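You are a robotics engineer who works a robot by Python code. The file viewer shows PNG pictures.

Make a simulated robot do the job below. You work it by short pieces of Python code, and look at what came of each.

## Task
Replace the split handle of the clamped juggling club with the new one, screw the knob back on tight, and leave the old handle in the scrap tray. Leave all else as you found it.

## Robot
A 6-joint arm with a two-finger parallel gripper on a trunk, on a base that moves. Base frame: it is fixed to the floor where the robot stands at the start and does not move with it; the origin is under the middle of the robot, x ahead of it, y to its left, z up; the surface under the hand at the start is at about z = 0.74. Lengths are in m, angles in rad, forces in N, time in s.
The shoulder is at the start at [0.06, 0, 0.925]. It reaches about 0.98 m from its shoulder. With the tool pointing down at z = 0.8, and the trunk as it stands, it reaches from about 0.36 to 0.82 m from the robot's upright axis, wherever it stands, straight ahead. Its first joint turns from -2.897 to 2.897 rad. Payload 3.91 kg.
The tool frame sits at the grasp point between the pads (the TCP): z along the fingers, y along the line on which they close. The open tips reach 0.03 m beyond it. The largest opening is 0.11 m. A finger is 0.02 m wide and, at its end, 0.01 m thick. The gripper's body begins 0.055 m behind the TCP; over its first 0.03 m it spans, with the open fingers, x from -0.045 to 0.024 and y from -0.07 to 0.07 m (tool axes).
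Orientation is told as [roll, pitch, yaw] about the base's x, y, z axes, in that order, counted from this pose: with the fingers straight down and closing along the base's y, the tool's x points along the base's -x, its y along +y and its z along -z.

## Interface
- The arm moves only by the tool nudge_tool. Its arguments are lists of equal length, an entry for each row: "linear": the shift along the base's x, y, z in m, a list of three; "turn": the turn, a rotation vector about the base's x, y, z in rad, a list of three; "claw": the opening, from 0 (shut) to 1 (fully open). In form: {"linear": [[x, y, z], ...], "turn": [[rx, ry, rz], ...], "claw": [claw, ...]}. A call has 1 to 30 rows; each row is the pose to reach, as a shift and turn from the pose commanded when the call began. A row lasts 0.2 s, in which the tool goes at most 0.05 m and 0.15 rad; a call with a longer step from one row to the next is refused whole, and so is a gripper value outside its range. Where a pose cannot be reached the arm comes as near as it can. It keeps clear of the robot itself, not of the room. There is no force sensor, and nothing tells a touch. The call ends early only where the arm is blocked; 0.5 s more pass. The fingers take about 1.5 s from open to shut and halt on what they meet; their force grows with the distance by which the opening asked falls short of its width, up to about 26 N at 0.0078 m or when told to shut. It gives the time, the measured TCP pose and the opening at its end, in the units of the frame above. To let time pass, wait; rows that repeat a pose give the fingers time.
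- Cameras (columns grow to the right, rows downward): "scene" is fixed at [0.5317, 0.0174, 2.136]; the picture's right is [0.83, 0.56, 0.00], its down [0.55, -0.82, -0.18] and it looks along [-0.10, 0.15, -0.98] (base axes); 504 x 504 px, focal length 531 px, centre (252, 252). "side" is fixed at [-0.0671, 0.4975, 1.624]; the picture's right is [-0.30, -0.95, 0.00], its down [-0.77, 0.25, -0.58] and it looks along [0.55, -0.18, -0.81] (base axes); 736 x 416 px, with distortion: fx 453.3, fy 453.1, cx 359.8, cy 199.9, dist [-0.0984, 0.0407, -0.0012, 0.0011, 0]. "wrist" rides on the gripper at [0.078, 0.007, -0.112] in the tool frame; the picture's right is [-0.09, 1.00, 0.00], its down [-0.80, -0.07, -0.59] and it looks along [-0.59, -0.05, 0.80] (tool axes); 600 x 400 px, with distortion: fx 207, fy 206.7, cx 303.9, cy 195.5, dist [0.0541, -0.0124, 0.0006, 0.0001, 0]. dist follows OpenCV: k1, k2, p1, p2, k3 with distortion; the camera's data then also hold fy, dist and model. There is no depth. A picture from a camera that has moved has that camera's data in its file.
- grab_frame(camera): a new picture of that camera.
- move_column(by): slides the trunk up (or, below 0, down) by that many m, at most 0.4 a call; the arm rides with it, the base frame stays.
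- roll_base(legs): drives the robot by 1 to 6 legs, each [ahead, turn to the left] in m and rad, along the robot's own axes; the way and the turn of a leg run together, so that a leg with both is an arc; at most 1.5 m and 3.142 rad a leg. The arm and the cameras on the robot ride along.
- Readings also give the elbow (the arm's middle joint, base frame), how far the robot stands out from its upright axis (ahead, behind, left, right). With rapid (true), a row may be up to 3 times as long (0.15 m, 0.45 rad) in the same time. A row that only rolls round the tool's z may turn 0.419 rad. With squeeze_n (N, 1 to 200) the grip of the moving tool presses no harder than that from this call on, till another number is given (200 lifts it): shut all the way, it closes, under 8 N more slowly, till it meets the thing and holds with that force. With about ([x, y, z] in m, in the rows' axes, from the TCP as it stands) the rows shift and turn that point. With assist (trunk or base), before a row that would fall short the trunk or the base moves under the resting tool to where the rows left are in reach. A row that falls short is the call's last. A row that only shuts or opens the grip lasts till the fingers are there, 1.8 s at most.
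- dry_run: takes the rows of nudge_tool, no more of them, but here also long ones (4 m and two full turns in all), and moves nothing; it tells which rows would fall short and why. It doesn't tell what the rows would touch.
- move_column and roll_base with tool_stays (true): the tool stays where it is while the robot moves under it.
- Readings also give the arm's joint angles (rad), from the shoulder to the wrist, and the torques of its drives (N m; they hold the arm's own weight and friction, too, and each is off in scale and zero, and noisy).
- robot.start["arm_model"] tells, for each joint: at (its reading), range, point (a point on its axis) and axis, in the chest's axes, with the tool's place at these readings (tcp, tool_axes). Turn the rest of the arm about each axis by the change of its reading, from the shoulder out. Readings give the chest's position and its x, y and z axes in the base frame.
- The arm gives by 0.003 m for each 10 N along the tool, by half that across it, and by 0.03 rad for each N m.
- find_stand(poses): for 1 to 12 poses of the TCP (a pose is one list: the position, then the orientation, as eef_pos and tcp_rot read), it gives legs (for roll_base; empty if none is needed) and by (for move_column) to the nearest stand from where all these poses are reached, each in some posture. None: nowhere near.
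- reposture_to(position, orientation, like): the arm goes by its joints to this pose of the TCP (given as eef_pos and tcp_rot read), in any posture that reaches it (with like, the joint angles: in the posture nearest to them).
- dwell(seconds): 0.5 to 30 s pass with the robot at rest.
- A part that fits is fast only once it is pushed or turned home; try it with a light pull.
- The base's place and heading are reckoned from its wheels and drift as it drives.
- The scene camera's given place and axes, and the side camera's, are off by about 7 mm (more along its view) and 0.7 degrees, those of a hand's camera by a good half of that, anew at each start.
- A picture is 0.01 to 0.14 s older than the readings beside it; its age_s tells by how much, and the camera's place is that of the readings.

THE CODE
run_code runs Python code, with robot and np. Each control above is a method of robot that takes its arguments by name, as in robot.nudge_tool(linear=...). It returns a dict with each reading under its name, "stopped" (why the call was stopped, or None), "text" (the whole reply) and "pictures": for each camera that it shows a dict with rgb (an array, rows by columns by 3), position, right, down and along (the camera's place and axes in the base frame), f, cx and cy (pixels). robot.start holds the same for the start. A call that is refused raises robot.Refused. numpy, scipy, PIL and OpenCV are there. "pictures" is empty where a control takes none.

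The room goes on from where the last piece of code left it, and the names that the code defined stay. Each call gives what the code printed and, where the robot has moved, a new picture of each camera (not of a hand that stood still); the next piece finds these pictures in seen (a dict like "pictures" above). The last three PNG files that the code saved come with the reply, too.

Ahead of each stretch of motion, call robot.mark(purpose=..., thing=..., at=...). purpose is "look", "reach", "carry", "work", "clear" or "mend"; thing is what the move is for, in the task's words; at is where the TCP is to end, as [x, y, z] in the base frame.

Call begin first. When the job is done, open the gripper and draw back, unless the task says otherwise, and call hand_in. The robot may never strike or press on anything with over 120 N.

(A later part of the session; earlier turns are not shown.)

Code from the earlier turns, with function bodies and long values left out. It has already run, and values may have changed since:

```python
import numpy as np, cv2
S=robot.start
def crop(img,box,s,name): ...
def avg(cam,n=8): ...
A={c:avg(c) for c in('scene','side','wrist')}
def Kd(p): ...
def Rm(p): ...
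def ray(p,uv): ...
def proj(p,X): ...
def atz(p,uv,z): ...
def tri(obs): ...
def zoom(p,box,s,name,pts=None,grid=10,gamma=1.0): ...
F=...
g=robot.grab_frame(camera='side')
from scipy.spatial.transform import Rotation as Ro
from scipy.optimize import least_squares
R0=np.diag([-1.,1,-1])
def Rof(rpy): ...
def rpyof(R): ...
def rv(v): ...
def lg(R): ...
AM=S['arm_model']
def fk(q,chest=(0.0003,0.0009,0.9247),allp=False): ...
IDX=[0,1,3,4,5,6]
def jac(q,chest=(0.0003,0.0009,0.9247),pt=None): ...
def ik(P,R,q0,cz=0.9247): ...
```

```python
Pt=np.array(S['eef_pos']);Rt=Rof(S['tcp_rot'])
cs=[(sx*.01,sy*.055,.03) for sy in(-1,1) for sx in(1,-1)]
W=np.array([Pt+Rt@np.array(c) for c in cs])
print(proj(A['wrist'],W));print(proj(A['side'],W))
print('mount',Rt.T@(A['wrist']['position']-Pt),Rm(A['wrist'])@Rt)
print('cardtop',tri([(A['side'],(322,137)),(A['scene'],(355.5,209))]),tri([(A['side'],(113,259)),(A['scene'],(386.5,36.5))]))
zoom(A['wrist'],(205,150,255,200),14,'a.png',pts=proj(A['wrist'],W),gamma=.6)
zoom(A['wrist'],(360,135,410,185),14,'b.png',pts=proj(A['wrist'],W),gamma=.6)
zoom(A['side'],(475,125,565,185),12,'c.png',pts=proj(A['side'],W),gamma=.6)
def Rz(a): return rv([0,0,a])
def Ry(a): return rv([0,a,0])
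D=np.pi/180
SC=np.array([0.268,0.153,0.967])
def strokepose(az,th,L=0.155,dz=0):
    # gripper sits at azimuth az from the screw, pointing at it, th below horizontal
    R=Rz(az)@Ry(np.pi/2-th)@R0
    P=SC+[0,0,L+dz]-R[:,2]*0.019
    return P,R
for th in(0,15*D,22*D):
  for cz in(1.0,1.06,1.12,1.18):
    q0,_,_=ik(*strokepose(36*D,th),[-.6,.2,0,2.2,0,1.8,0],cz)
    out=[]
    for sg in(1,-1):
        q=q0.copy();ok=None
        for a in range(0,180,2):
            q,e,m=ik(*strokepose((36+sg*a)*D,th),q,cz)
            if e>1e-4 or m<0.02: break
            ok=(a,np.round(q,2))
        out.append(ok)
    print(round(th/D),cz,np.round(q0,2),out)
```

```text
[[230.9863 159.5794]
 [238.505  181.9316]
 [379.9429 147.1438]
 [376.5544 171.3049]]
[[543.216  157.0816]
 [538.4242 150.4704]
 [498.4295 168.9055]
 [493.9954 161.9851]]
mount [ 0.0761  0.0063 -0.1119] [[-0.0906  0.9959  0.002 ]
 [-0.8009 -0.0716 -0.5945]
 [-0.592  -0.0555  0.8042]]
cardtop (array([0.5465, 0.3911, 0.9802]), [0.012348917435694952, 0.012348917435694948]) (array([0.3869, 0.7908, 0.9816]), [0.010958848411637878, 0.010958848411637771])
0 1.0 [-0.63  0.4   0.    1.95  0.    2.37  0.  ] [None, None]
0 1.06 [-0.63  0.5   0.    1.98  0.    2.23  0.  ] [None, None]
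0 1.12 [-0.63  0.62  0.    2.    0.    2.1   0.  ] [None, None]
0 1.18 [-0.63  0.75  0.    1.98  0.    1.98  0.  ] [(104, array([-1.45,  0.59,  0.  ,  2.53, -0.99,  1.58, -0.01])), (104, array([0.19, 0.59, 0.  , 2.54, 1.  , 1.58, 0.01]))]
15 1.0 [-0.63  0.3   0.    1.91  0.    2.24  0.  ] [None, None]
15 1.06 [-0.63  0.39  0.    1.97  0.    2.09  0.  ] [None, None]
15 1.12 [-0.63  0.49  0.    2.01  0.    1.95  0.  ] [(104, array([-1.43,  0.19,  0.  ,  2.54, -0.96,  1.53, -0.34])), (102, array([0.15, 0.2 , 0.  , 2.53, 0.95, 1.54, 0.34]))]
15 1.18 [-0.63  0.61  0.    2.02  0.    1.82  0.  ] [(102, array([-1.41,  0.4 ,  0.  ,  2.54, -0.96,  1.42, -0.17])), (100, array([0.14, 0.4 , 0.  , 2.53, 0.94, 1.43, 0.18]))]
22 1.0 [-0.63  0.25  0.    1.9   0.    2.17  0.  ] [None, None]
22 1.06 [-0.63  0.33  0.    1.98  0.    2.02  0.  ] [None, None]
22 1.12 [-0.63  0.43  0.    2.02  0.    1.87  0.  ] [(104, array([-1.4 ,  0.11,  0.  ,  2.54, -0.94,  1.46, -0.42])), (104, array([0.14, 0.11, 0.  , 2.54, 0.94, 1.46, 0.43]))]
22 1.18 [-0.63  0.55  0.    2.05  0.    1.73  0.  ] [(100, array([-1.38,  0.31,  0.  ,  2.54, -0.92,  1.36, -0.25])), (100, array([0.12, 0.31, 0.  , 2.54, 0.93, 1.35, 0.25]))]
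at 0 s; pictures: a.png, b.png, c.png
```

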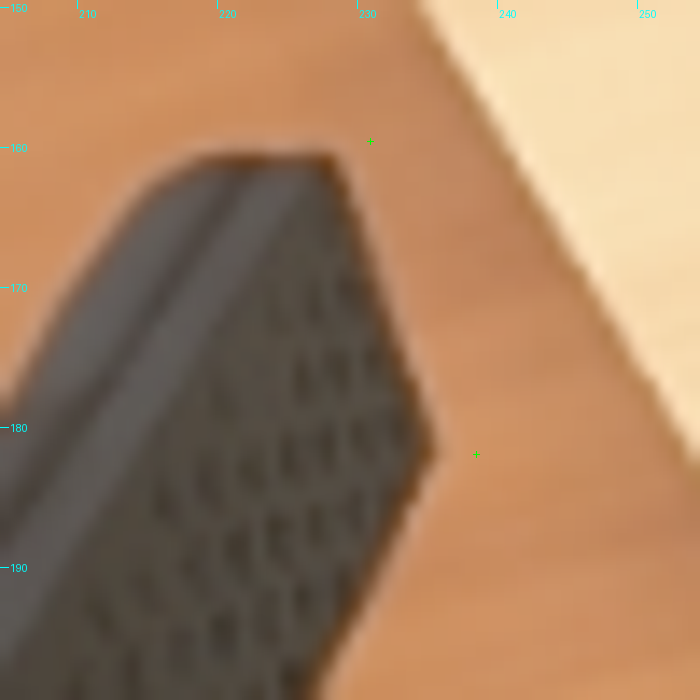

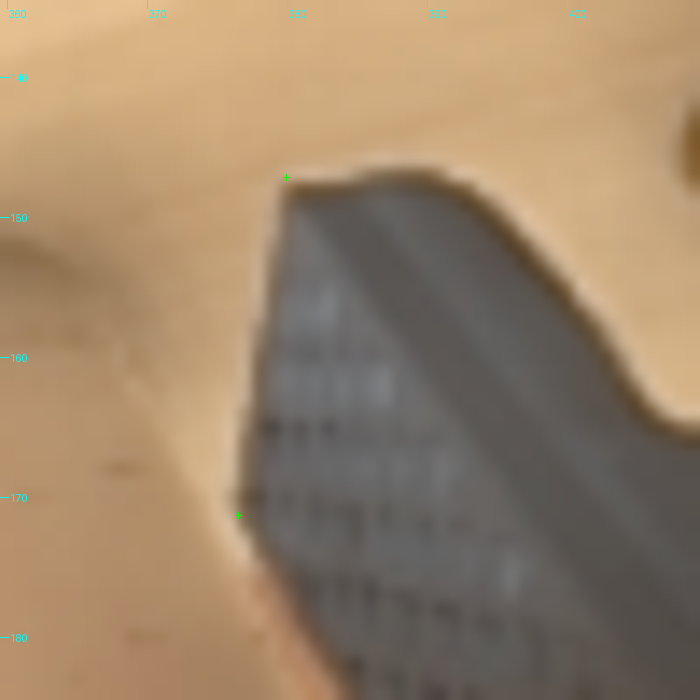

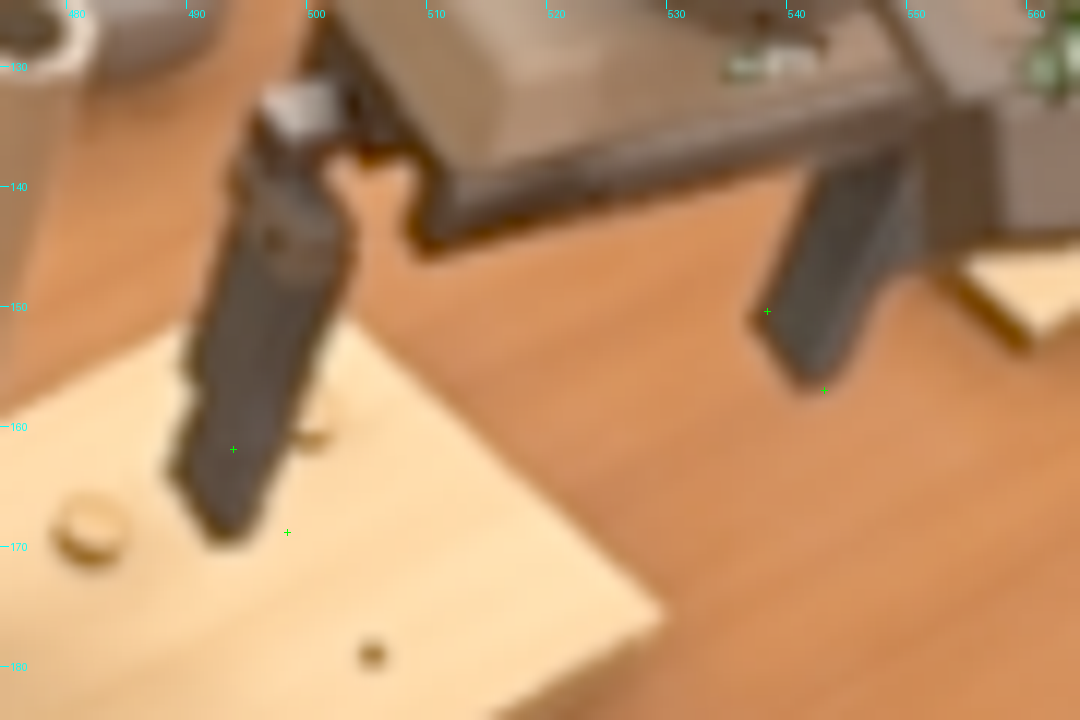

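```python
FR={'scene0':('scene',A['scene']),'side0':('side',A['side']),'w0':('wrist',A['wrist'])}
OBS=[] # (frame,point,uv,sigma)
for k,v in F.items():
    for c,uv in v.items(): OBS.append(({'scene':'scene0','side':'side0','wrist':'w0'}[c],k,uv,0.5 if not k.startswith('clamp') else 0.8))
OBS+=[('side0','cardTR',(322,137),2.5),('scene0','cardTR',(355.5,209),2.5),('side0','cardTL',(112.4,258.6),.7),('scene0','cardTL',(386.3,36.5),.7),
      ('side0','cardBL',(204.6,376),.7),('scene0','cardBL',(311,79.5),.7),('side0','cardBR',(368.5,253),.7),('scene0','cardBR',(282.5,223),.7)]
MT=np.array([0.0768,0.0065,-0.1117]); MR=Rm(A['wrist'])@Rt   # nominal mount as given with the pictures
TOOLOBS=[((.0095,-.055,.03),(228.4,160.6)),((-.0095,-.055,.03),(235.7,181.8)),((.0095,.055,.03),(379.7,147.7)),((-.0095,.055,.03),(376.4,171.3))]
FIX=[('side0',W[1],(537.0,150.8),1.0)]
CAL={c:np.zeros(6) for c in('scene','side','wrist')}
def corr(p,x):
    q=dict(p);R=Rm(p);q['position']=np.array(p['position'])+R.T@x[:3];R2=rv(x[3:])@R
    q['right'],q['down'],q['along']=R2;return q
def C(p,c): return corr(p,CAL[c])
PTS={}
def BA(verbose=True,extra=None):
    names=sorted({o[1] for o in OBS})
    wf=[k for k in FR if FR[k][0]=='wrist']
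    for n in names:
        if n not in PTS: PTS[n]=tri([(C(FR[f][1],FR[f][0]),uv) for f,k,uv,s in OBS if k==n])[0]
    x0=np.r_[CAL['scene'],CAL['side'],CAL['wrist'],np.zeros(6*len(wf)),np.concatenate([PTS[n] for n in names])]
    pm=dict(A['wrist']);pm['position']=MT;pm['right'],pm['down'],pm['along']=MR
    def un(x):
        cal={'scene':x[:6],'side':x[6:12],'wrist':x[12:18]}
        fx={k:x[18+6*i:24+6*i] for i,k in enumerate(wf)}
        pts=dict(zip(names,x[18+6*len(wf):].reshape(-1,3)))
        cams={k:corr(p,cal[c]+(fx[k] if c=='wrist' else 0)) for k,(c,p) in FR.items()}
        return cal,fx,pts,cams
    def res(x):
        cal,fx,pts,cams=un(x);r=[]
        for f in cams:
            oo=[o for o in OBS if o[0]==f]
            if oo: r+=list(((proj(cams[f],np.array([pts[o[1]] for o in oo]))-np.array([o[2] for o in oo]))/np.array([o[3] for o in oo])[:,None]).ravel())
        for f,X,uv,s in FIX: r+=list((proj(cams[f],X)[0]-uv)/s)
        pc=corr(pm,cal['wrist'])
        for X,uv in TOOLOBS: r+=list((proj(pc,np.array(X))[0]-uv)/0.7)
        for c in('scene','side'): r+=list(cal[c]/np.array([.005,.005,.009,.008,.008,.008]))
        r+=list(cal['wrist']/np.array([.003,.003,.004,.005,.005,.005]))
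        for k in wf: r+=list(fx[k]/np.array([.0005]*3+[.0015]*3))
        zb=np.mean([pts[k][2] for k in'ABCD'])
        r+=[(pts[k][2]-zb)/.0003 for k in('A','B','C','D','hole')]
        r+=[(pts['peg3'][2]-pts['peg4'][2])/.002,(pts['cardBL'][2]-pts['cardBR'][2])/.001,(pts['cardTL'][2]-pts['cardTR'][2])/.002]
        if extra: r+=extra(pts,cams)
        return np.array(r)
    s=least_squares(res,x0,x_scale=0.001,loss='soft_l1',f_scale=2)
    cal,fx,pts,cams=un(s.x);CAL.update(cal);PTS.update(pts)
    if verbose:
        sd=np.sqrt(np.diag(np.linalg.inv(s.jac.T@s.jac)))[18+6*len(wf):].reshape(-1,3)
        print('cost',s.cost,len(s.fun)-len(s.x));print(CAL)
        for n,e in zip(names,sd): print(n,pts[n],(e*1000).round(1),{f:tuple((proj(cams[f],pts[k])[0]-uv).round(1)) for f,k,uv,_ in OBS if k==n and np.abs(proj(cams[f],pts[k])[0]-uv).max()>.7})
    return cams
cams=BA()
```

```text
cost 8.666467364922884 50
{'scene': array([-0.0013, -0.001 ,  0.0073, -0.0007,  0.0128,  0.0054]), 'side': array([-0.0003,  0.0006, -0.011 , -0.0019,  0.0003, -0.0042]), 'wrist': array([ 0.0011, -0.0002,  0.003 ,  0.0019,  0.0007, -0.0007])}
A [0.4004 0.1404 0.7507] [1.2 1.5 2.6] {}
B [0.5126 0.1686 0.7506] [2.  1.8 2.6] {}
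C [ 0.4684 -0.123   0.7507] [1.5 1.6 2.6] {}
D [ 0.5812 -0.0942  0.7506] [2.4 1.6 2.6] {}
cardBL [0.2312 0.7213 0.7367] [3.2 5.6 4.5] {}
cardBR [0.3947 0.3307 0.7365] [2.2 2.8 4.4] {}
cardTL [0.3727 0.7793 0.9981] [3.3 5.9 4.1] {}
cardTR [0.531  0.3857 0.9978] [5.3 4.8 4.4] {'side0': (np.float64(-1.4), np.float64(-2.0)), 'scene0': (np.float64(-2.3), np.float64(-0.1))}
clampA [0.3633 0.1627 0.7364] [2.1 2.2 4.8] {}
clampB [0.3544 0.1894 0.739 ] [2.1 2.3 4.8] {}
dhole [0.4037 0.181  0.7661] [1.3 1.8 2.5] {}
hole [ 0.4779 -0.0588  0.7507] [1.6 1.2 2.6] {}
newtop [0.5053 0.0532 0.9428] [1.8 1.4 2.4] {}
peg1 [0.4855 0.1309 0.801 ] [1.5 1.5 2.3] {}
peg3 [ 0.5238 -0.0147  0.7572] [2.  1.2 3. ] {}
peg4 [ 0.5381 -0.0734  0.7572] [2.1 1.4 3.1] {}
screw [0.2623 0.1507 0.9695] [1.5 1.7 2.7] {}
tip [0.5883 0.2298 0.7383] [2.3 2.2 3. ] {}
at 0 s; pictures: none, as the robot has not moved
```

```python
zoom(A['wrist'],(430,45,520,200),7,'a.png',gamma=.7)
zoom(A['side'],(375,170,445,242),14,'b.png',gamma=.7)
zoom(A['scene'],(243,258,328,300),14,'c.png',gamma=.7)
```

```text
at 0 s; pictures: a.png, b.png, c.png
```

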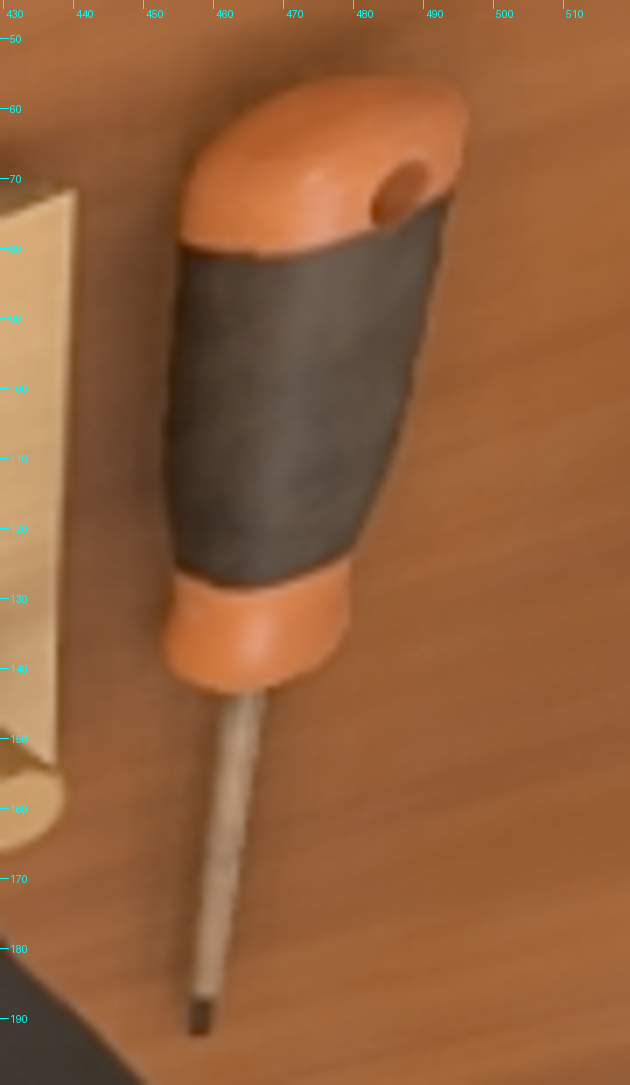

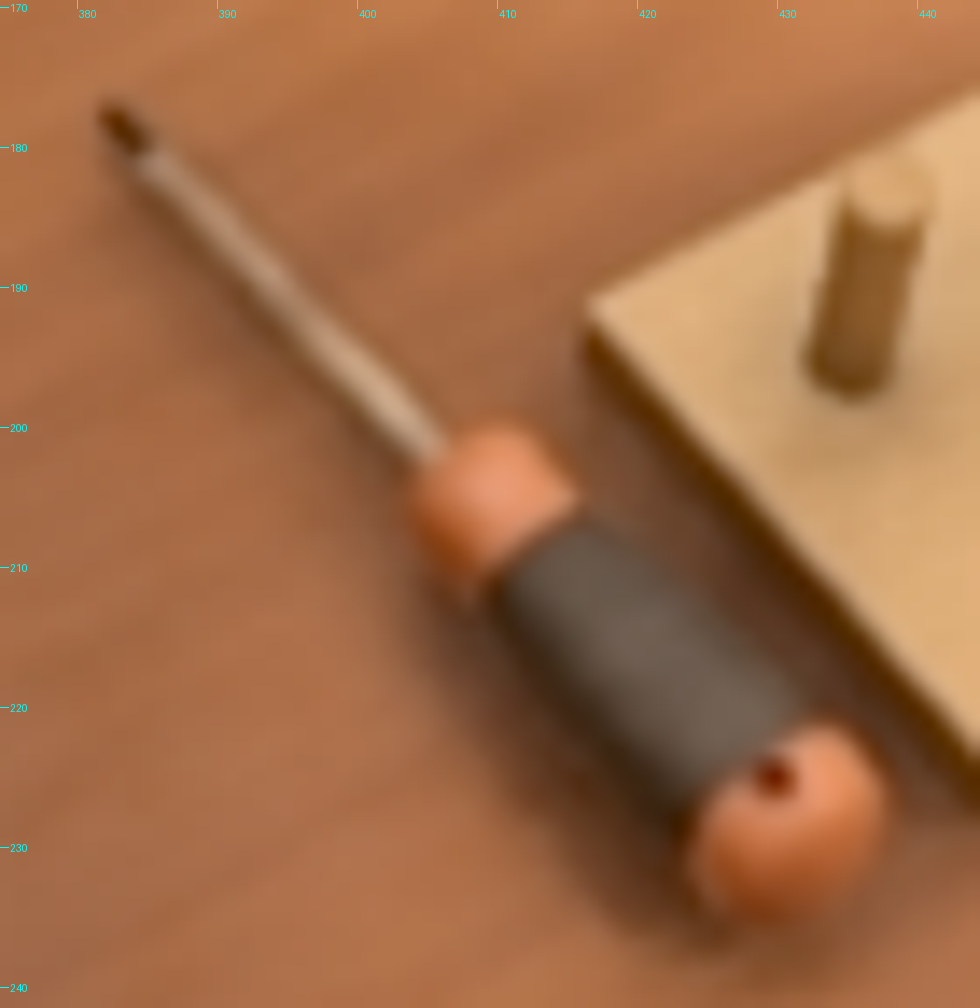

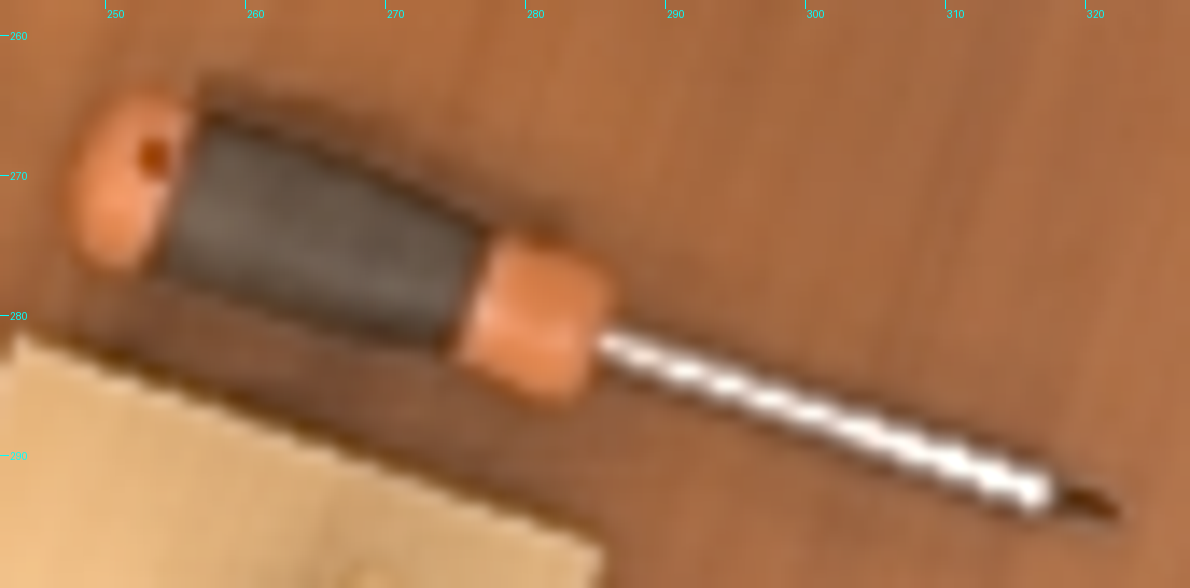

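```python
ax={'tip':((322.6,294.1),(382.0,177.2),(457.9,192.3)),'dark':((317.6,292.7),(384.3,180.3),(458.6,186.8)),'neck':((275.8,278.9),(412.1,208.6),(467.2,124.5)),'rear':((254.8,271.1),(427.5,225),(474.2,75.2))}
AX={}
for k,v in ax.items():
    AX[k],e=tri(list(zip((cams['scene0'],cams['side0'],cams['w0']),v)));print(k,AX[k],np.round(e,4))
d=AX['tip']-AX['rear'];Ld=np.linalg.norm(d);d/=Ld
print(d,Ld,np.degrees(np.arctan2(d[1],d[0])),np.degrees(np.arcsin(d[2])),np.linalg.norm(AX['neck']-AX['tip']))
print(atz(cams['scene0'],(247.5,269.3),.753),atz(cams['scene0'],(285.3,281.9),.747))

# motion helpers
CMD={'P':np.array([0.4292,-0.0187,0.9235]),'R':Rof([0,0,0]),'claw':1.0}
LOG=[]
def rows(poses):
    return dict(linear=[list(map(float,P-CMD['P'])) for P,R,c in poses],turn=[list(map(float,lg(R@CMD['R'].T))) for P,R,c in poses],claw=[float(c) for P,R,c in poses])
def go(poses,quiet=False,**kw):
    r=None
    for i in range(0,len(poses),30):
        ch=poses[i:i+30]
        r=robot.nudge_tool(**rows(ch),**kw)
        CMD['P'],CMD['R'],CMD['claw']=np.array(ch[-1][0]),ch[-1][1],ch[-1][2]
        LOG.append((dict(CMD),{k:v for k,v in r.items() if k!='pictures'}))
        if r['stopped']: print('STOPPED',r['stopped'],r['text']);break
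    if not quiet: rep(r)
    return r
def rep(r):
    print('t',r['time'],'pos',r['eef_pos'],'err mm',((np.array(r['eef_pos'])-CMD['P'])*1000).round(1),'rot err',lg(Rof(r['tcp_rot'])@CMD['R'].T).round(4),'w',r['gripper_width'],'\n  q',r['joint angles'],'tau',r['joint torques'],'chest',r['chest position'])
def path(way,vmax=0.04,wmax=0.13,smooth=0.25,ease=True,nmin=2):
    # way: list of (P,R,claw) after the present command; corners rounded, eased at both ends
    way=[(CMD['P'],CMD['R'],CMD['claw'])]+list(way)
    cost=[max(np.linalg.norm(np.array(b[0])-a[0])/vmax,np.linalg.norm(lg(b[1]@a[1].T))/wmax,1e-3) for a,b in zip(way,way[1:])]
    s=np.r_[0,np.cumsum(cost)];T=s[-1]
    def at(u):
        u=min(max(u,0),T);i=min(np.searchsorted(s,u,side='right')-1,len(cost)-1);f=(u-s[i])/cost[i];a,b=way[i],way[i+1]
        return np.array(a[0])*(1-f)+np.array(b[0])*f,rv(lg(b[1]@a[1].T)*f)@a[1],a[2]*(1-f)+b[2]*f
    n=max(nmin,int(np.ceil(T+(2 if ease else 0))))
    v=np.ones(n)
    if ease and n>=4: v[0]=v[-1]=.35;v[1]=v[-2]=.75
    us=np.cumsum(v)/v.sum()*T;out=[]
    for u in us:
        h=min(smooth*4,u,T-u)
        if h>1e-6 and len(way)>2:
            ss=[at(u+k*h) for k in(-1,-.5,0,.5,1)];Rc=ss[2][1]
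            out.append((np.mean([x[0] for x in ss],0),rv(np.mean([lg(x[1]@Rc.T) for x in ss],0))@Rc,ss[2][2]))
        else: out.append(at(u))
    return out
def dry(poses):
    r=robot.dry_run(**rows(poses[:30]));print(r['text']);return r
yaw=np.arctan2(d[1],d[0]);TH=15*D
Rg=Rz(yaw)@Ry(-TH)@R0
print('tool z',Rg[:,2])
G=AX['tip']-d*0.158;print('grip pt',G)
pre=G-Rg[:,2]*0.019+np.array([0.005,0,0.10])
print(pre)
p1=path([(np.array([0.432,0.14,0.925]),Rz(yaw*.7)@Ry(-TH*.5)@R0,.6),(pre,Rg,.5)])
print(len(p1));dry(p1)
```

```text
tip [0.5886 0.2301 0.7381] [0.0005 0.0005 0.0003]
dark [0.5765 0.2269 0.7385] [0.0009 0.0009 0.0002]
neck [0.467  0.1951 0.7487] [0.0021 0.0025 0.0007]
rear [0.4098 0.1799 0.7522] [0.0012 0.0033 0.0023]
[ 0.96    0.2695 -0.0757] 0.18622789688518426 15.680759325676153 -4.340325060355715 0.12700302262028068
[0.3908 0.172  0.753 ] [0.4907 0.2009 0.747 ]
tool z [ 0.2492  0.07   -0.9659]
grip pt [0.4369 0.1875 0.75  ]
[0.4372 0.1862 0.8684]
8
every row is in reach
at 0 s; pictures: scene, wrist, side
```

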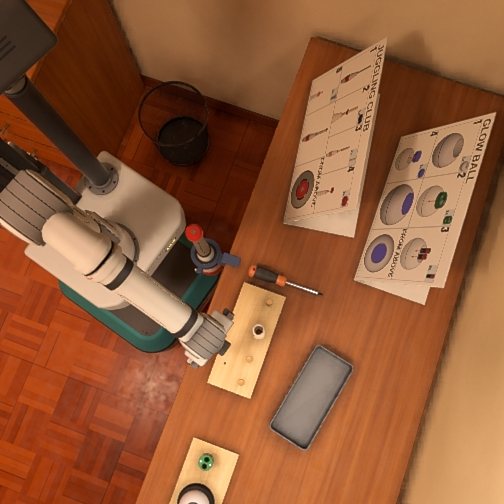

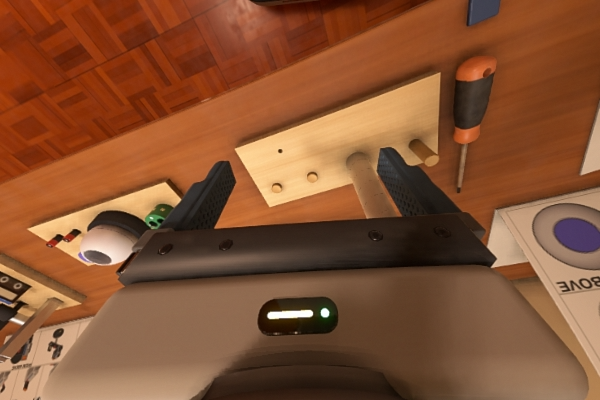

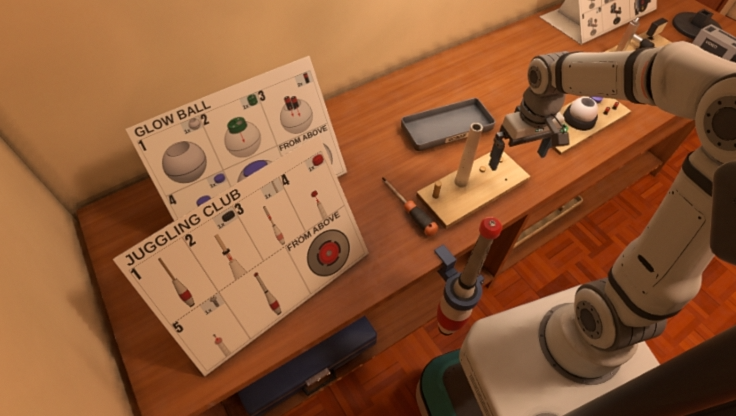

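```python
TH=12*D
Rg=Rz(yaw)@Ry(-TH)@R0
pre=G-Rg[:,2]*0.019+np.array([0.003,0,0.09])
robot.mark(purpose='reach',thing='screwdriver',at=list(map(float,G-Rg[:,2]*0.019)))
r=go(path([(np.array([0.431,0.145,0.925]),Rz(yaw*.7)@Ry(-TH*.5)@R0,.62),(pre,Rg,.5)]))
B1={c:avg(c) for c in('scene','side','wrist')}
def mount(r,p):
    R=Rof(r['tcp_rot']);return R.T@(p['position']-r['eef_pos']),lg((Rm(p)@R)@MR.T)
print(mount(r,B1['wrist']))
print(fk(r['joint angles'],r['chest position'])[0])
zoom(C(B1['wrist'],'wrist'),(220,0,400,230),6,'a.png',pts=proj(C(B1['wrist'],'wrist'),np.array(list(AX.values()))),gamma=.7)
```

```text
t 2.7 pos [0.4362, 0.1856, 0.8587] err mm [ 0.1 -0.8  0.1] rot err [-0.0023  0.0009  0.0019] w 0.0555 
  q [-0.48, 0.171, 0.0, 2.248, -0.087, 0.522, 0.278] tau [0.03, -13.7, 0.23, -6.83, -0.09, -0.28, -0.1] chest [0.0002, 0.0009, 0.9247]
(array([ 0.0766,  0.0076, -0.1116]), array([-0.0001, -0.0024, -0.0011]))
[0.4364 0.1867 0.8595]
at 3 s; pictures: scene, wrist, side, a.png
```

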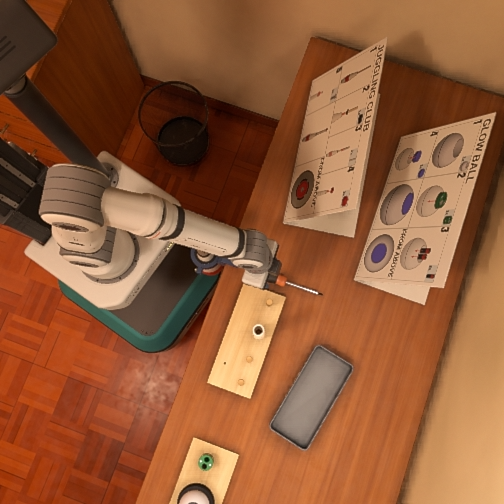

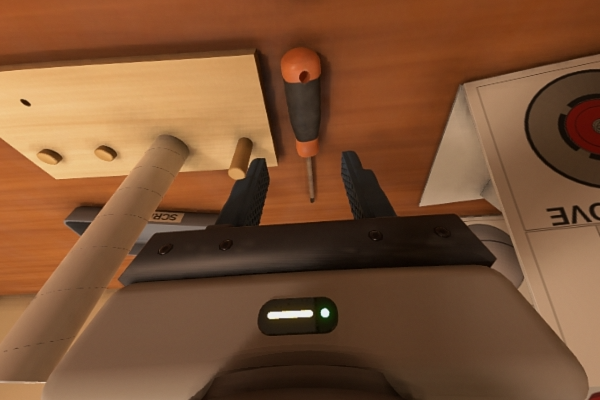

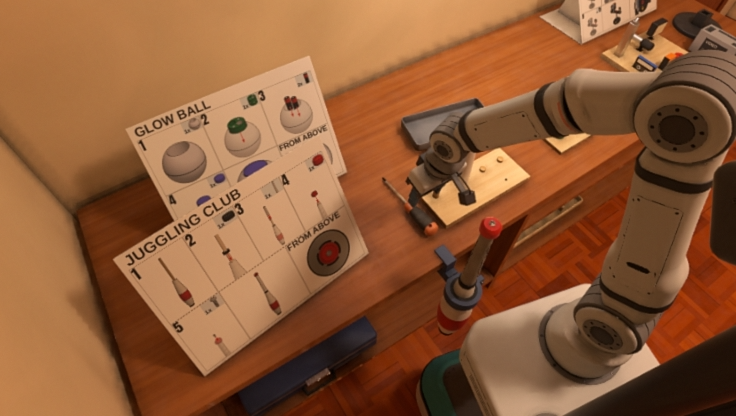

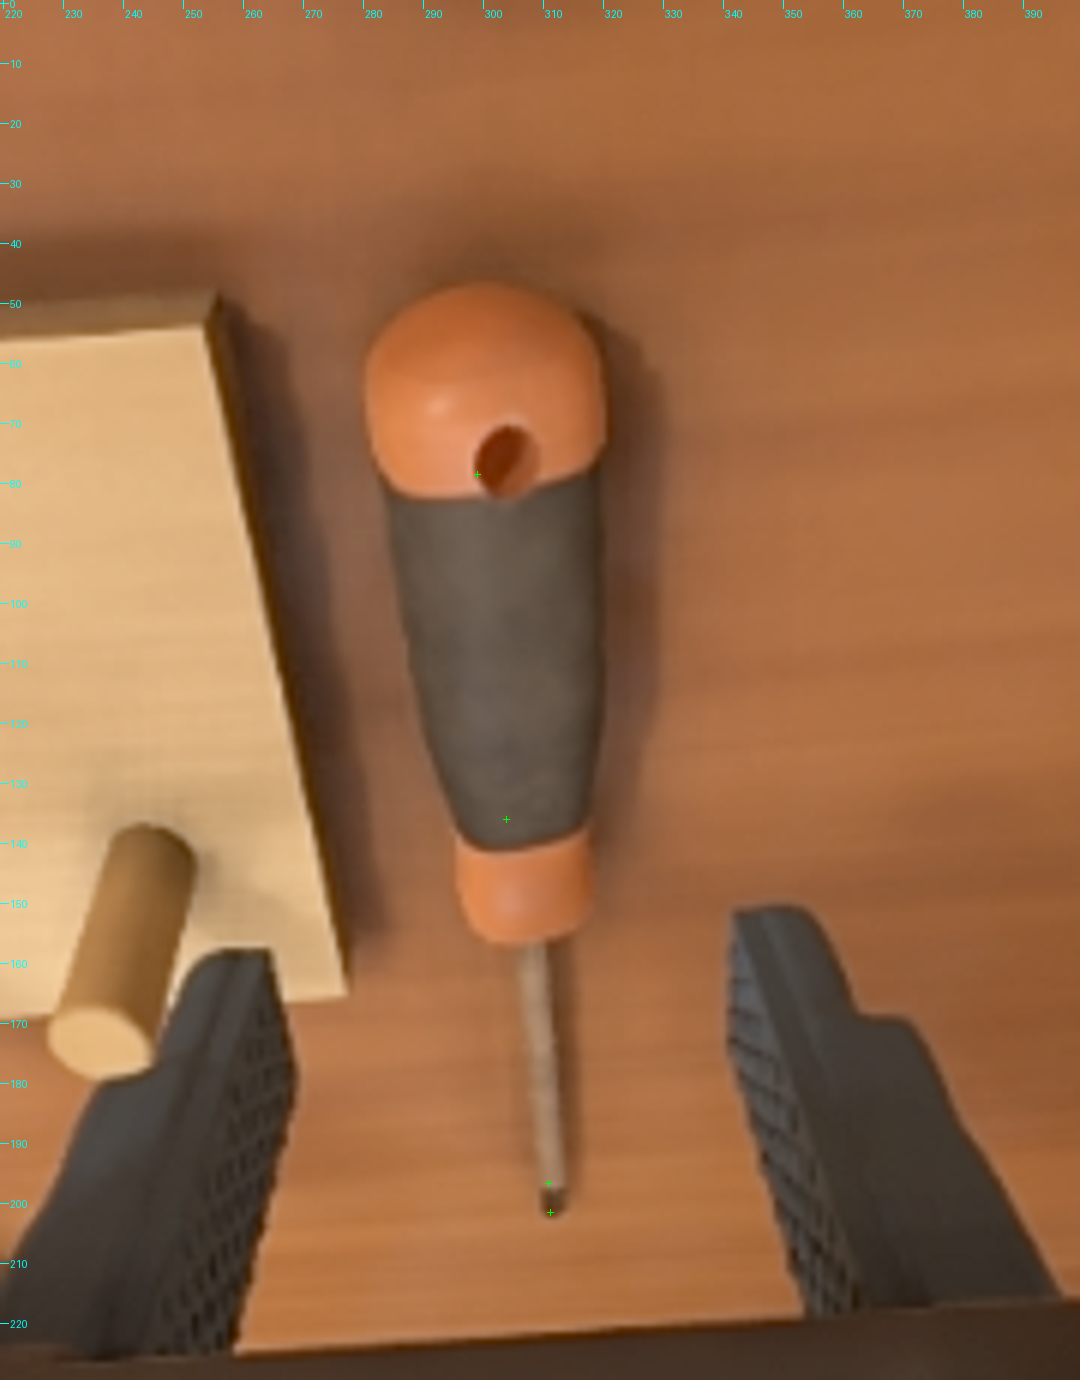

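```python
cw=C(B1['wrist'],'wrist')
pp=proj(cw,np.array([PTS[k] for k in('hole','peg3','peg4','D','A','B','peg1','cardBR')]));print(pp)
zoom(cw,(0,80,200,200),6,'a.png',pts=pp,gamma=.9)
zoom(cw,(410,60,600,230),6,'b.png',pts=pp,gamma=.9)
zoom(cw,(295,180,330,215),24,'c.png',gamma=.6)
```

```text
[[ 26.3848 101.9732]
 [105.1347 154.0905]
 [ 48.4656 156.6296]
 [ 57.1064 178.4024]
 [252.8047  54.981 ]
 [276.236  165.5746]
 [235.1739 173.1263]
 [456.953   83.8478]]
at 3 s; pictures: a.png, b.png, c.png
```

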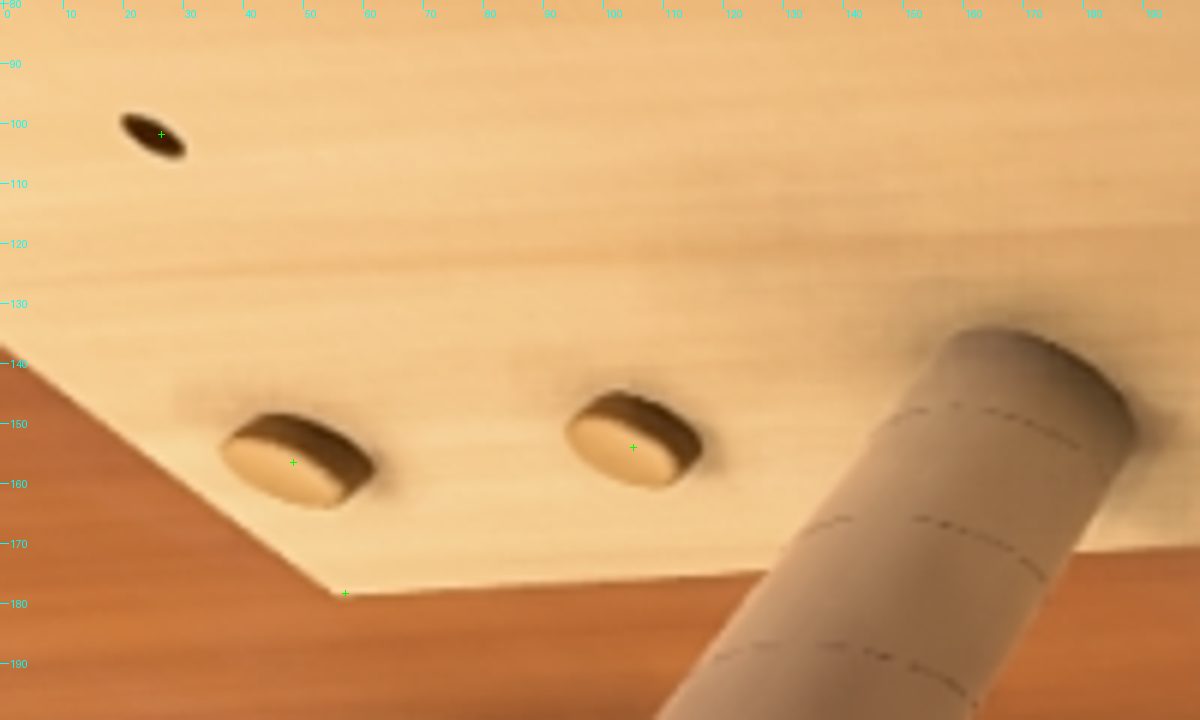

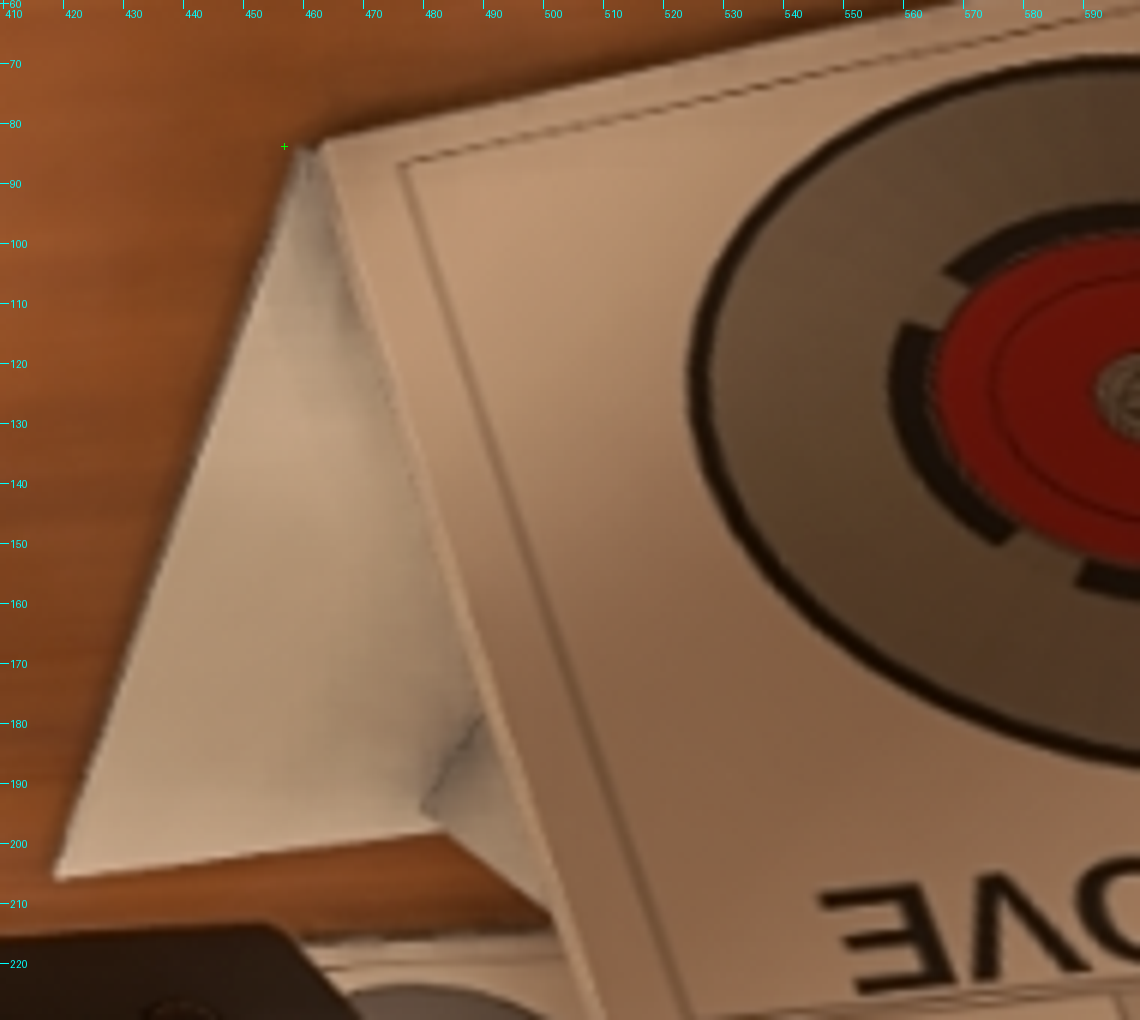

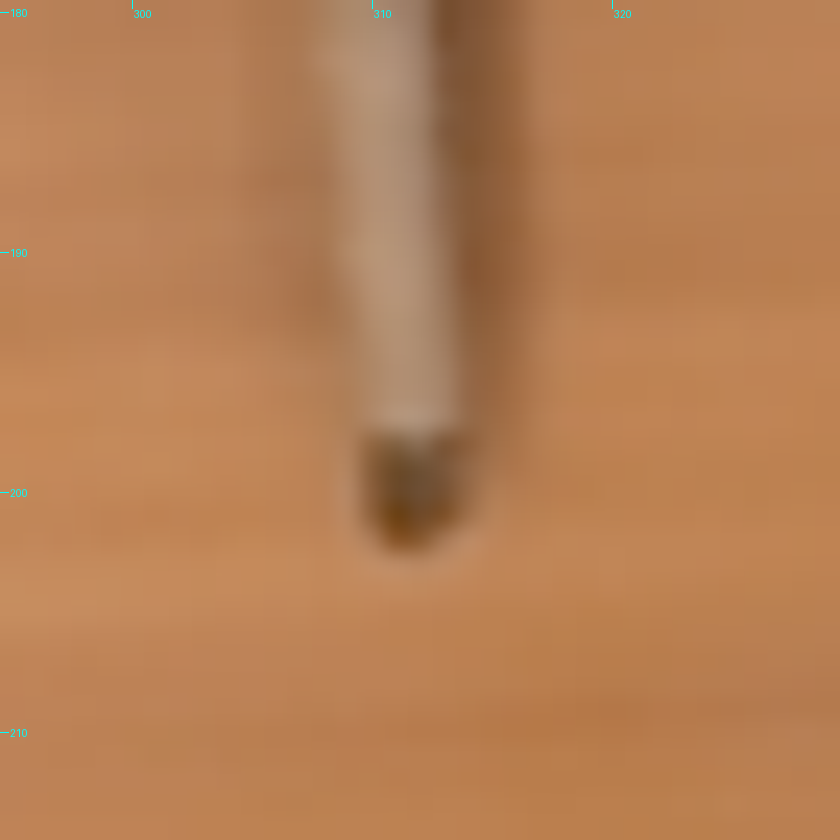

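```python
FR['w1']=('wrist',B1['wrist'])
OBS+=[('w1','hole',(25.0,102.0),.5),('w1','peg3',(103.0,155.3),.6),('w1','peg4',(46.6,158.0),.6),('w1','D',(55.3,179.0),.5),('w1','A',(253.3,53.8),.5),('w1','B',(277.3,165.3),.5),('w1','peg1',(236.2,173.3),.5),('w1','tip',(311.8,201.9),.6),('w1','dhole',(304,76.3),.8),('w1','cardBR',(459,83.5),2),
('w1','cardF',(418.3,206.2),.6),('scene0','cardF',(353.5,237.3),.6),
('w1','dark',(311.7,197.4),.5),('w0','dark',(458.6,186.8),.5),('side0','dark',(384.3,180.3),.5),('scene0','dark',(317.6,292.7),.7)]
TOOLOBS+=[((.0095,-.0276,.03),(264.3,157.6)),((-.0095,-.0276,.03),(269.2,179.5)),((.0095,.0276,.03),(341.6,151.2)),((-.0095,.0276,.03),(340.3,174))]
MT=np.array([0.0766,0.0068,-0.1115]); MR=rv([0,-.0008,-.0004])@MR
cams=BA()
ax={'tip':((322.6,294.1),(382.0,177.2),(457.9,192.3),(311.8,201.9)),'dark':((317.6,292.7),(384.3,180.3),(458.6,186.8),(311.7,197.4)),'neck':((275.8,278.9),(412.1,208.6),(467.2,124.5),(306.2,137.3)),'rear':((254.8,271.1),(427.5,225),(474.2,75.2),(301.4,78.2))}
for k,v in ax.items():
    AX[k],e=tri(list(zip((cams['scene0'],cams['side0'],cams['w0'],cams['w1']),v)));print(k,AX[k],np.round(e,4))
d=AX['tip']-AX['rear'];Ld=np.linalg.norm(d);d/=Ld
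print(d,Ld,np.degrees(np.arctan2(d[1],d[0])),np.degrees(np.arcsin(d[2])))
def linedist(p,uv,X,d):
    o,v=ray(p,uv);n=np.cross(v,d);n/=np.linalg.norm(n)
    s=np.linalg.lstsq(np.array([d,-v]).T,o-X,rcond=None)[0][0]
    return s,(o-X)@n
for uv in [(280.3,64),(320.3,66),(281.5,75),(320,74),(283.5,82),(319.5,80),(286,98),(320.3,96),(288.5,114),(320.3,112),(291.5,126),(319.5,124),(295.6,138),(317,137),(295.5,146),(318.3,146),(306,158),(310.6,158),(309.7,196),(313.8,196)]:
    print(uv,np.round(np.array(linedist(cams['w1'],uv,AX['tip'],d))*1000,1))
print('table from board foot',tri([(cams['w1'],(255.3,47.8)),(cams['side0'],(445.5,228))]))
```

```text
cost 14.676590795888504 84
{'scene': array([-0.0014, -0.0011,  0.0063, -0.0015,  0.013 ,  0.0071]), 'side': array([-0.0004,  0.0012, -0.0127, -0.0019,  0.0007, -0.003 ]), 'wrist': array([-0.0001, -0.0002,  0.0032,  0.0012, -0.004 , -0.0017])}
A [0.3995 0.1407 0.7513] [0.8 0.7 1.4] {}
B [0.5114 0.1697 0.7512] [1.4 0.8 1.4] {}
C [ 0.468  -0.1222  0.7513] [1.2 1.2 1.4] {}
D [ 0.5804 -0.0934  0.7513] [1.6 1.2 1.4] {}
cardBL [0.2294 0.722  0.7377] [2.4 3.5 2.9] {}
cardBR [0.3936 0.3314 0.7375] [1.4 1.8 2.8] {}
cardF [0.5722 0.4069 0.7368] [2.1 2.3 2.5] {}
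cardTL [0.3708 0.7801 0.9992] [2.7 3.8 3.7] {}
cardTR [0.5298 0.3866 0.9988] [5.1 4.2 4.1] {'side0': (np.float64(-1.4), np.float64(-2.0)), 'scene0': (np.float64(-2.3), np.float64(-0.2))}
clampA [0.3623 0.1634 0.7372] [1.9 1.7 4.3] {}
clampB [0.3534 0.19   0.7399] [1.9 1.8 4.3] {}
dark [0.5756 0.228  0.7397] [1.7 1.1 1.9] {}
dhole [0.403  0.1819 0.7661] [0.9 0.8 1.6] {}
hole [ 0.4775 -0.058   0.7512] [1.1 1.  1.4] {}
newtop [0.5046 0.054  0.9436] [1.5 1.2 2.1] {}
peg1 [0.4851 0.1316 0.8012] [1.1 0.6 1.3] {}
peg3 [ 0.5227 -0.0141  0.7594] [1.3 0.9 1.6] {}
peg4 [ 0.5375 -0.0723  0.7588] [1.4 1.1 1.6] {}
screw [0.2615 0.1512 0.9702] [1.3 1.3 2.5] {}
tip [0.5874 0.2308 0.7392] [1.7 1.2 1.9] {}
tip [0.5876 0.231  0.739 ] [0.0006 0.0005 0.0002 0.0002]
dark [0.5755 0.2279 0.7397] [0.0009 0.0008 0.0001 0.0003]
neck [0.4662 0.1962 0.7498] [0.0025 0.0021 0.001  0.0013]
rear [0.409  0.1808 0.7527] [0.0014 0.0031 0.0023 0.0006]
[ 0.9601  0.2699 -0.0739] 0.186062622694436 15.699427440119173 -4.2388049814095226
(280.3, 64) [-198.8   15.5]
(320.3, 66) [-194.1  -17. ]
(281.5, 75) [-190.6   16. ]
(320, 74) [-188.   -16.7]
(283.5, 82) [-184.9   15.2]
(319.5, 80) [-183.3  -16.2]
(286, 98) [-170.9   15.2]
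(320.3, 96) [-169.4  -16.6]
(288.5, 114) [-154.9   15.2]
(320.3, 112) [-153.5  -16.3]
(291.5, 126) [-141.1   14.1]
(319.5, 124) [-140.2  -15.3]
(295.6, 138) [-125.4   11.6]
(317, 137) [-123.9  -12.2]
(295.5, 146) [-114.6   13. ]
(318.3, 146) [-111.4  -13.2]
(306, 158) [-94.1   2.3]
(310.6, 158) [-93.4  -3.3]
(309.7, 196) [-16.3   2.5]
(313.8, 196) [-15.4  -3.7]
table from board foot (array([0.3978, 0.1409, 0.7413]), [1.881697970302984e-05, 1.881697970295255e-05])
at 3 s; pictures: none, as the robot has not moved
```

```python
for t in(.008,.010,.012,.014,.016): print(t,proj(cams['w1'],PTS['A']-[0,0,t]),proj(cams['side0'],PTS['A']-[0,0,t]),proj(cams['w0'],PTS['C']-[0,0,t]))
zoom(cams['w1'],(235,35,275,70),24,'a.png',gamma=.6,grid=5,pts=proj(cams['w1'],np.array([PTS['A']-[0,0,t] for t in(0,.01,.012,.014)])))
zoom(B1['side'],(400,110,520,250),8,'b.png',gamma=.7)
```

```text
0.008 [[254.6954  50.9336]] [[445.4295 226.9471]] [[235.7265 145.6772]]
0.01 [[255.0074  50.2054]] [[445.299 227.406]] [[236.0788 145.1304]]
0.012 [[255.3148  49.4879]] [[445.1689 227.8635]] [[236.4273 144.5894]]
0.014 [[255.6177  48.7807]] [[445.0391 228.3196]] [[236.7722 144.0538]]
0.016 [[255.9162  48.0836]] [[444.9098 228.7742]] [[237.1135 143.5238]]
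at 3 s; pictures: a.png, b.png
```

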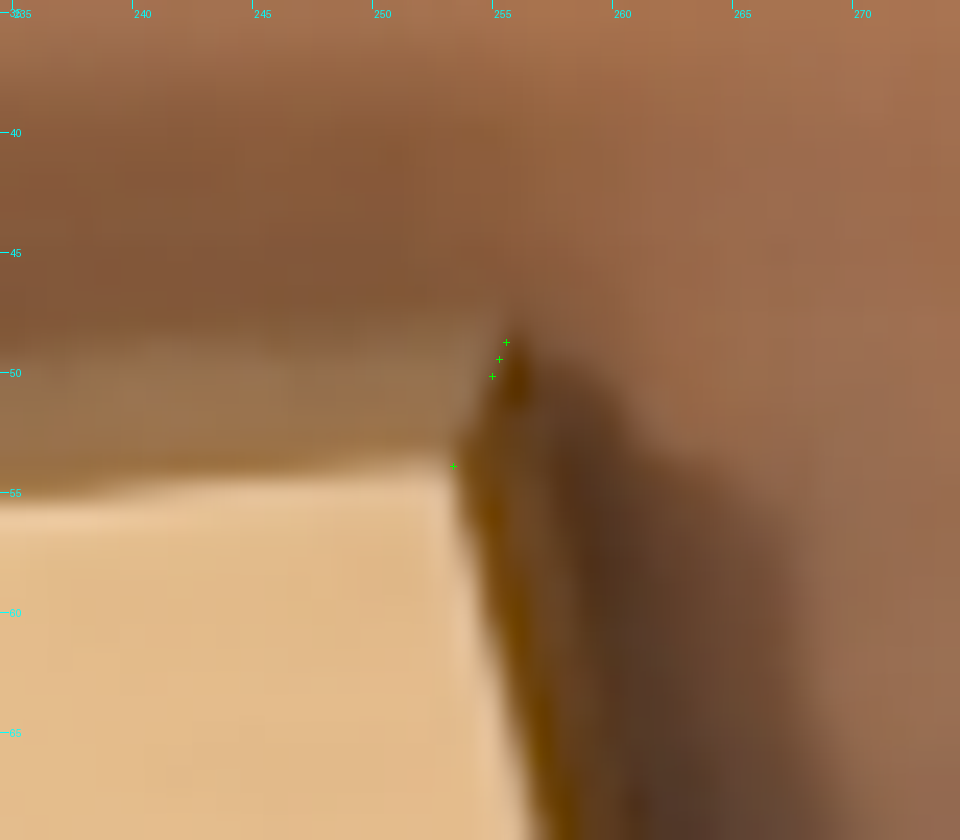

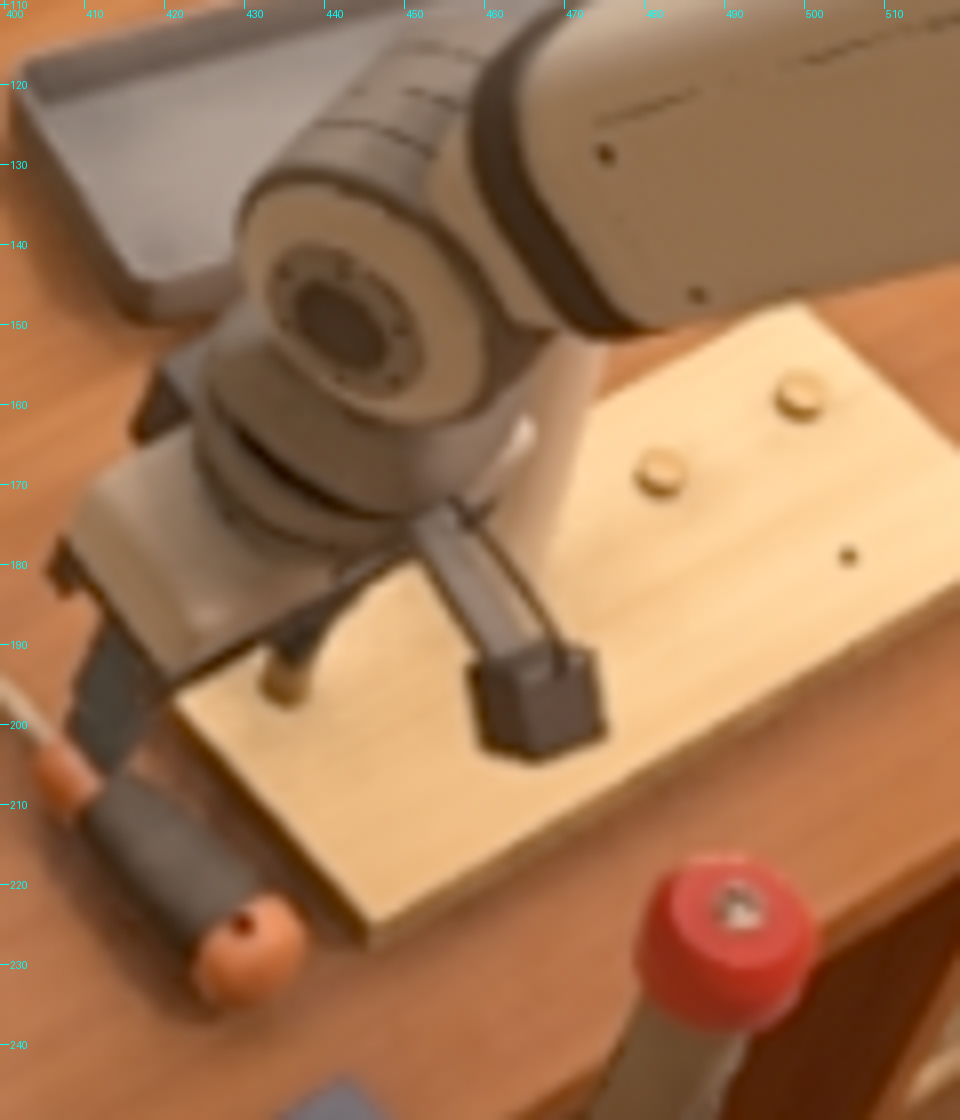

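```python
yaw=np.arctan2(d[1],d[0]);Rg=Rz(yaw)@Ry(-TH)@R0
G=AX['tip']-d*0.166+np.array([-np.sin(yaw),np.cos(yaw),0])*0.0003
Pg=G-Rg[:,2]*0.018;print(G,Pg,'lowest',(Pg+Rg@[.01,0,.03])[2],'cam',Pg+Rg@MT)
robot.mark(purpose='reach',thing='screwdriver',at=list(map(float,Pg)))
r=go(path([(Pg+[0,0,.035],Rg,.39),(Pg,Rg,.39)],vmax=.025))
B2={c:avg(c,4) for c in('wrist',)}
zoom(C(B2['wrist'],'wrist'),(200,60,420,240),5,'a.png',pts=proj(C(B2['wrist'],'wrist'),np.array([AX['rear'],G])),gamma=.7)
```

```text
[0.4282 0.1865 0.7512] [0.4246 0.1855 0.7688] lowest 0.7374257458342471 cam [0.3283 0.1655 0.862 ]
t 4.3 pos [0.4246, 0.1869, 0.7715] err mm [0.  1.4 2.7] rot err [-0.0008 -0.0008  0.0018] w 0.0424 
  q [-0.496, 0.347, 0.0, 2.342, -0.185, 0.251, 0.394] tau [-0.79, -11.78, 0.14, -3.34, 0.01, 0.08, -0.03] chest [-0.0001, 0.0007, 0.925]
at 4 s; pictures: scene, wrist, side, a.png
```

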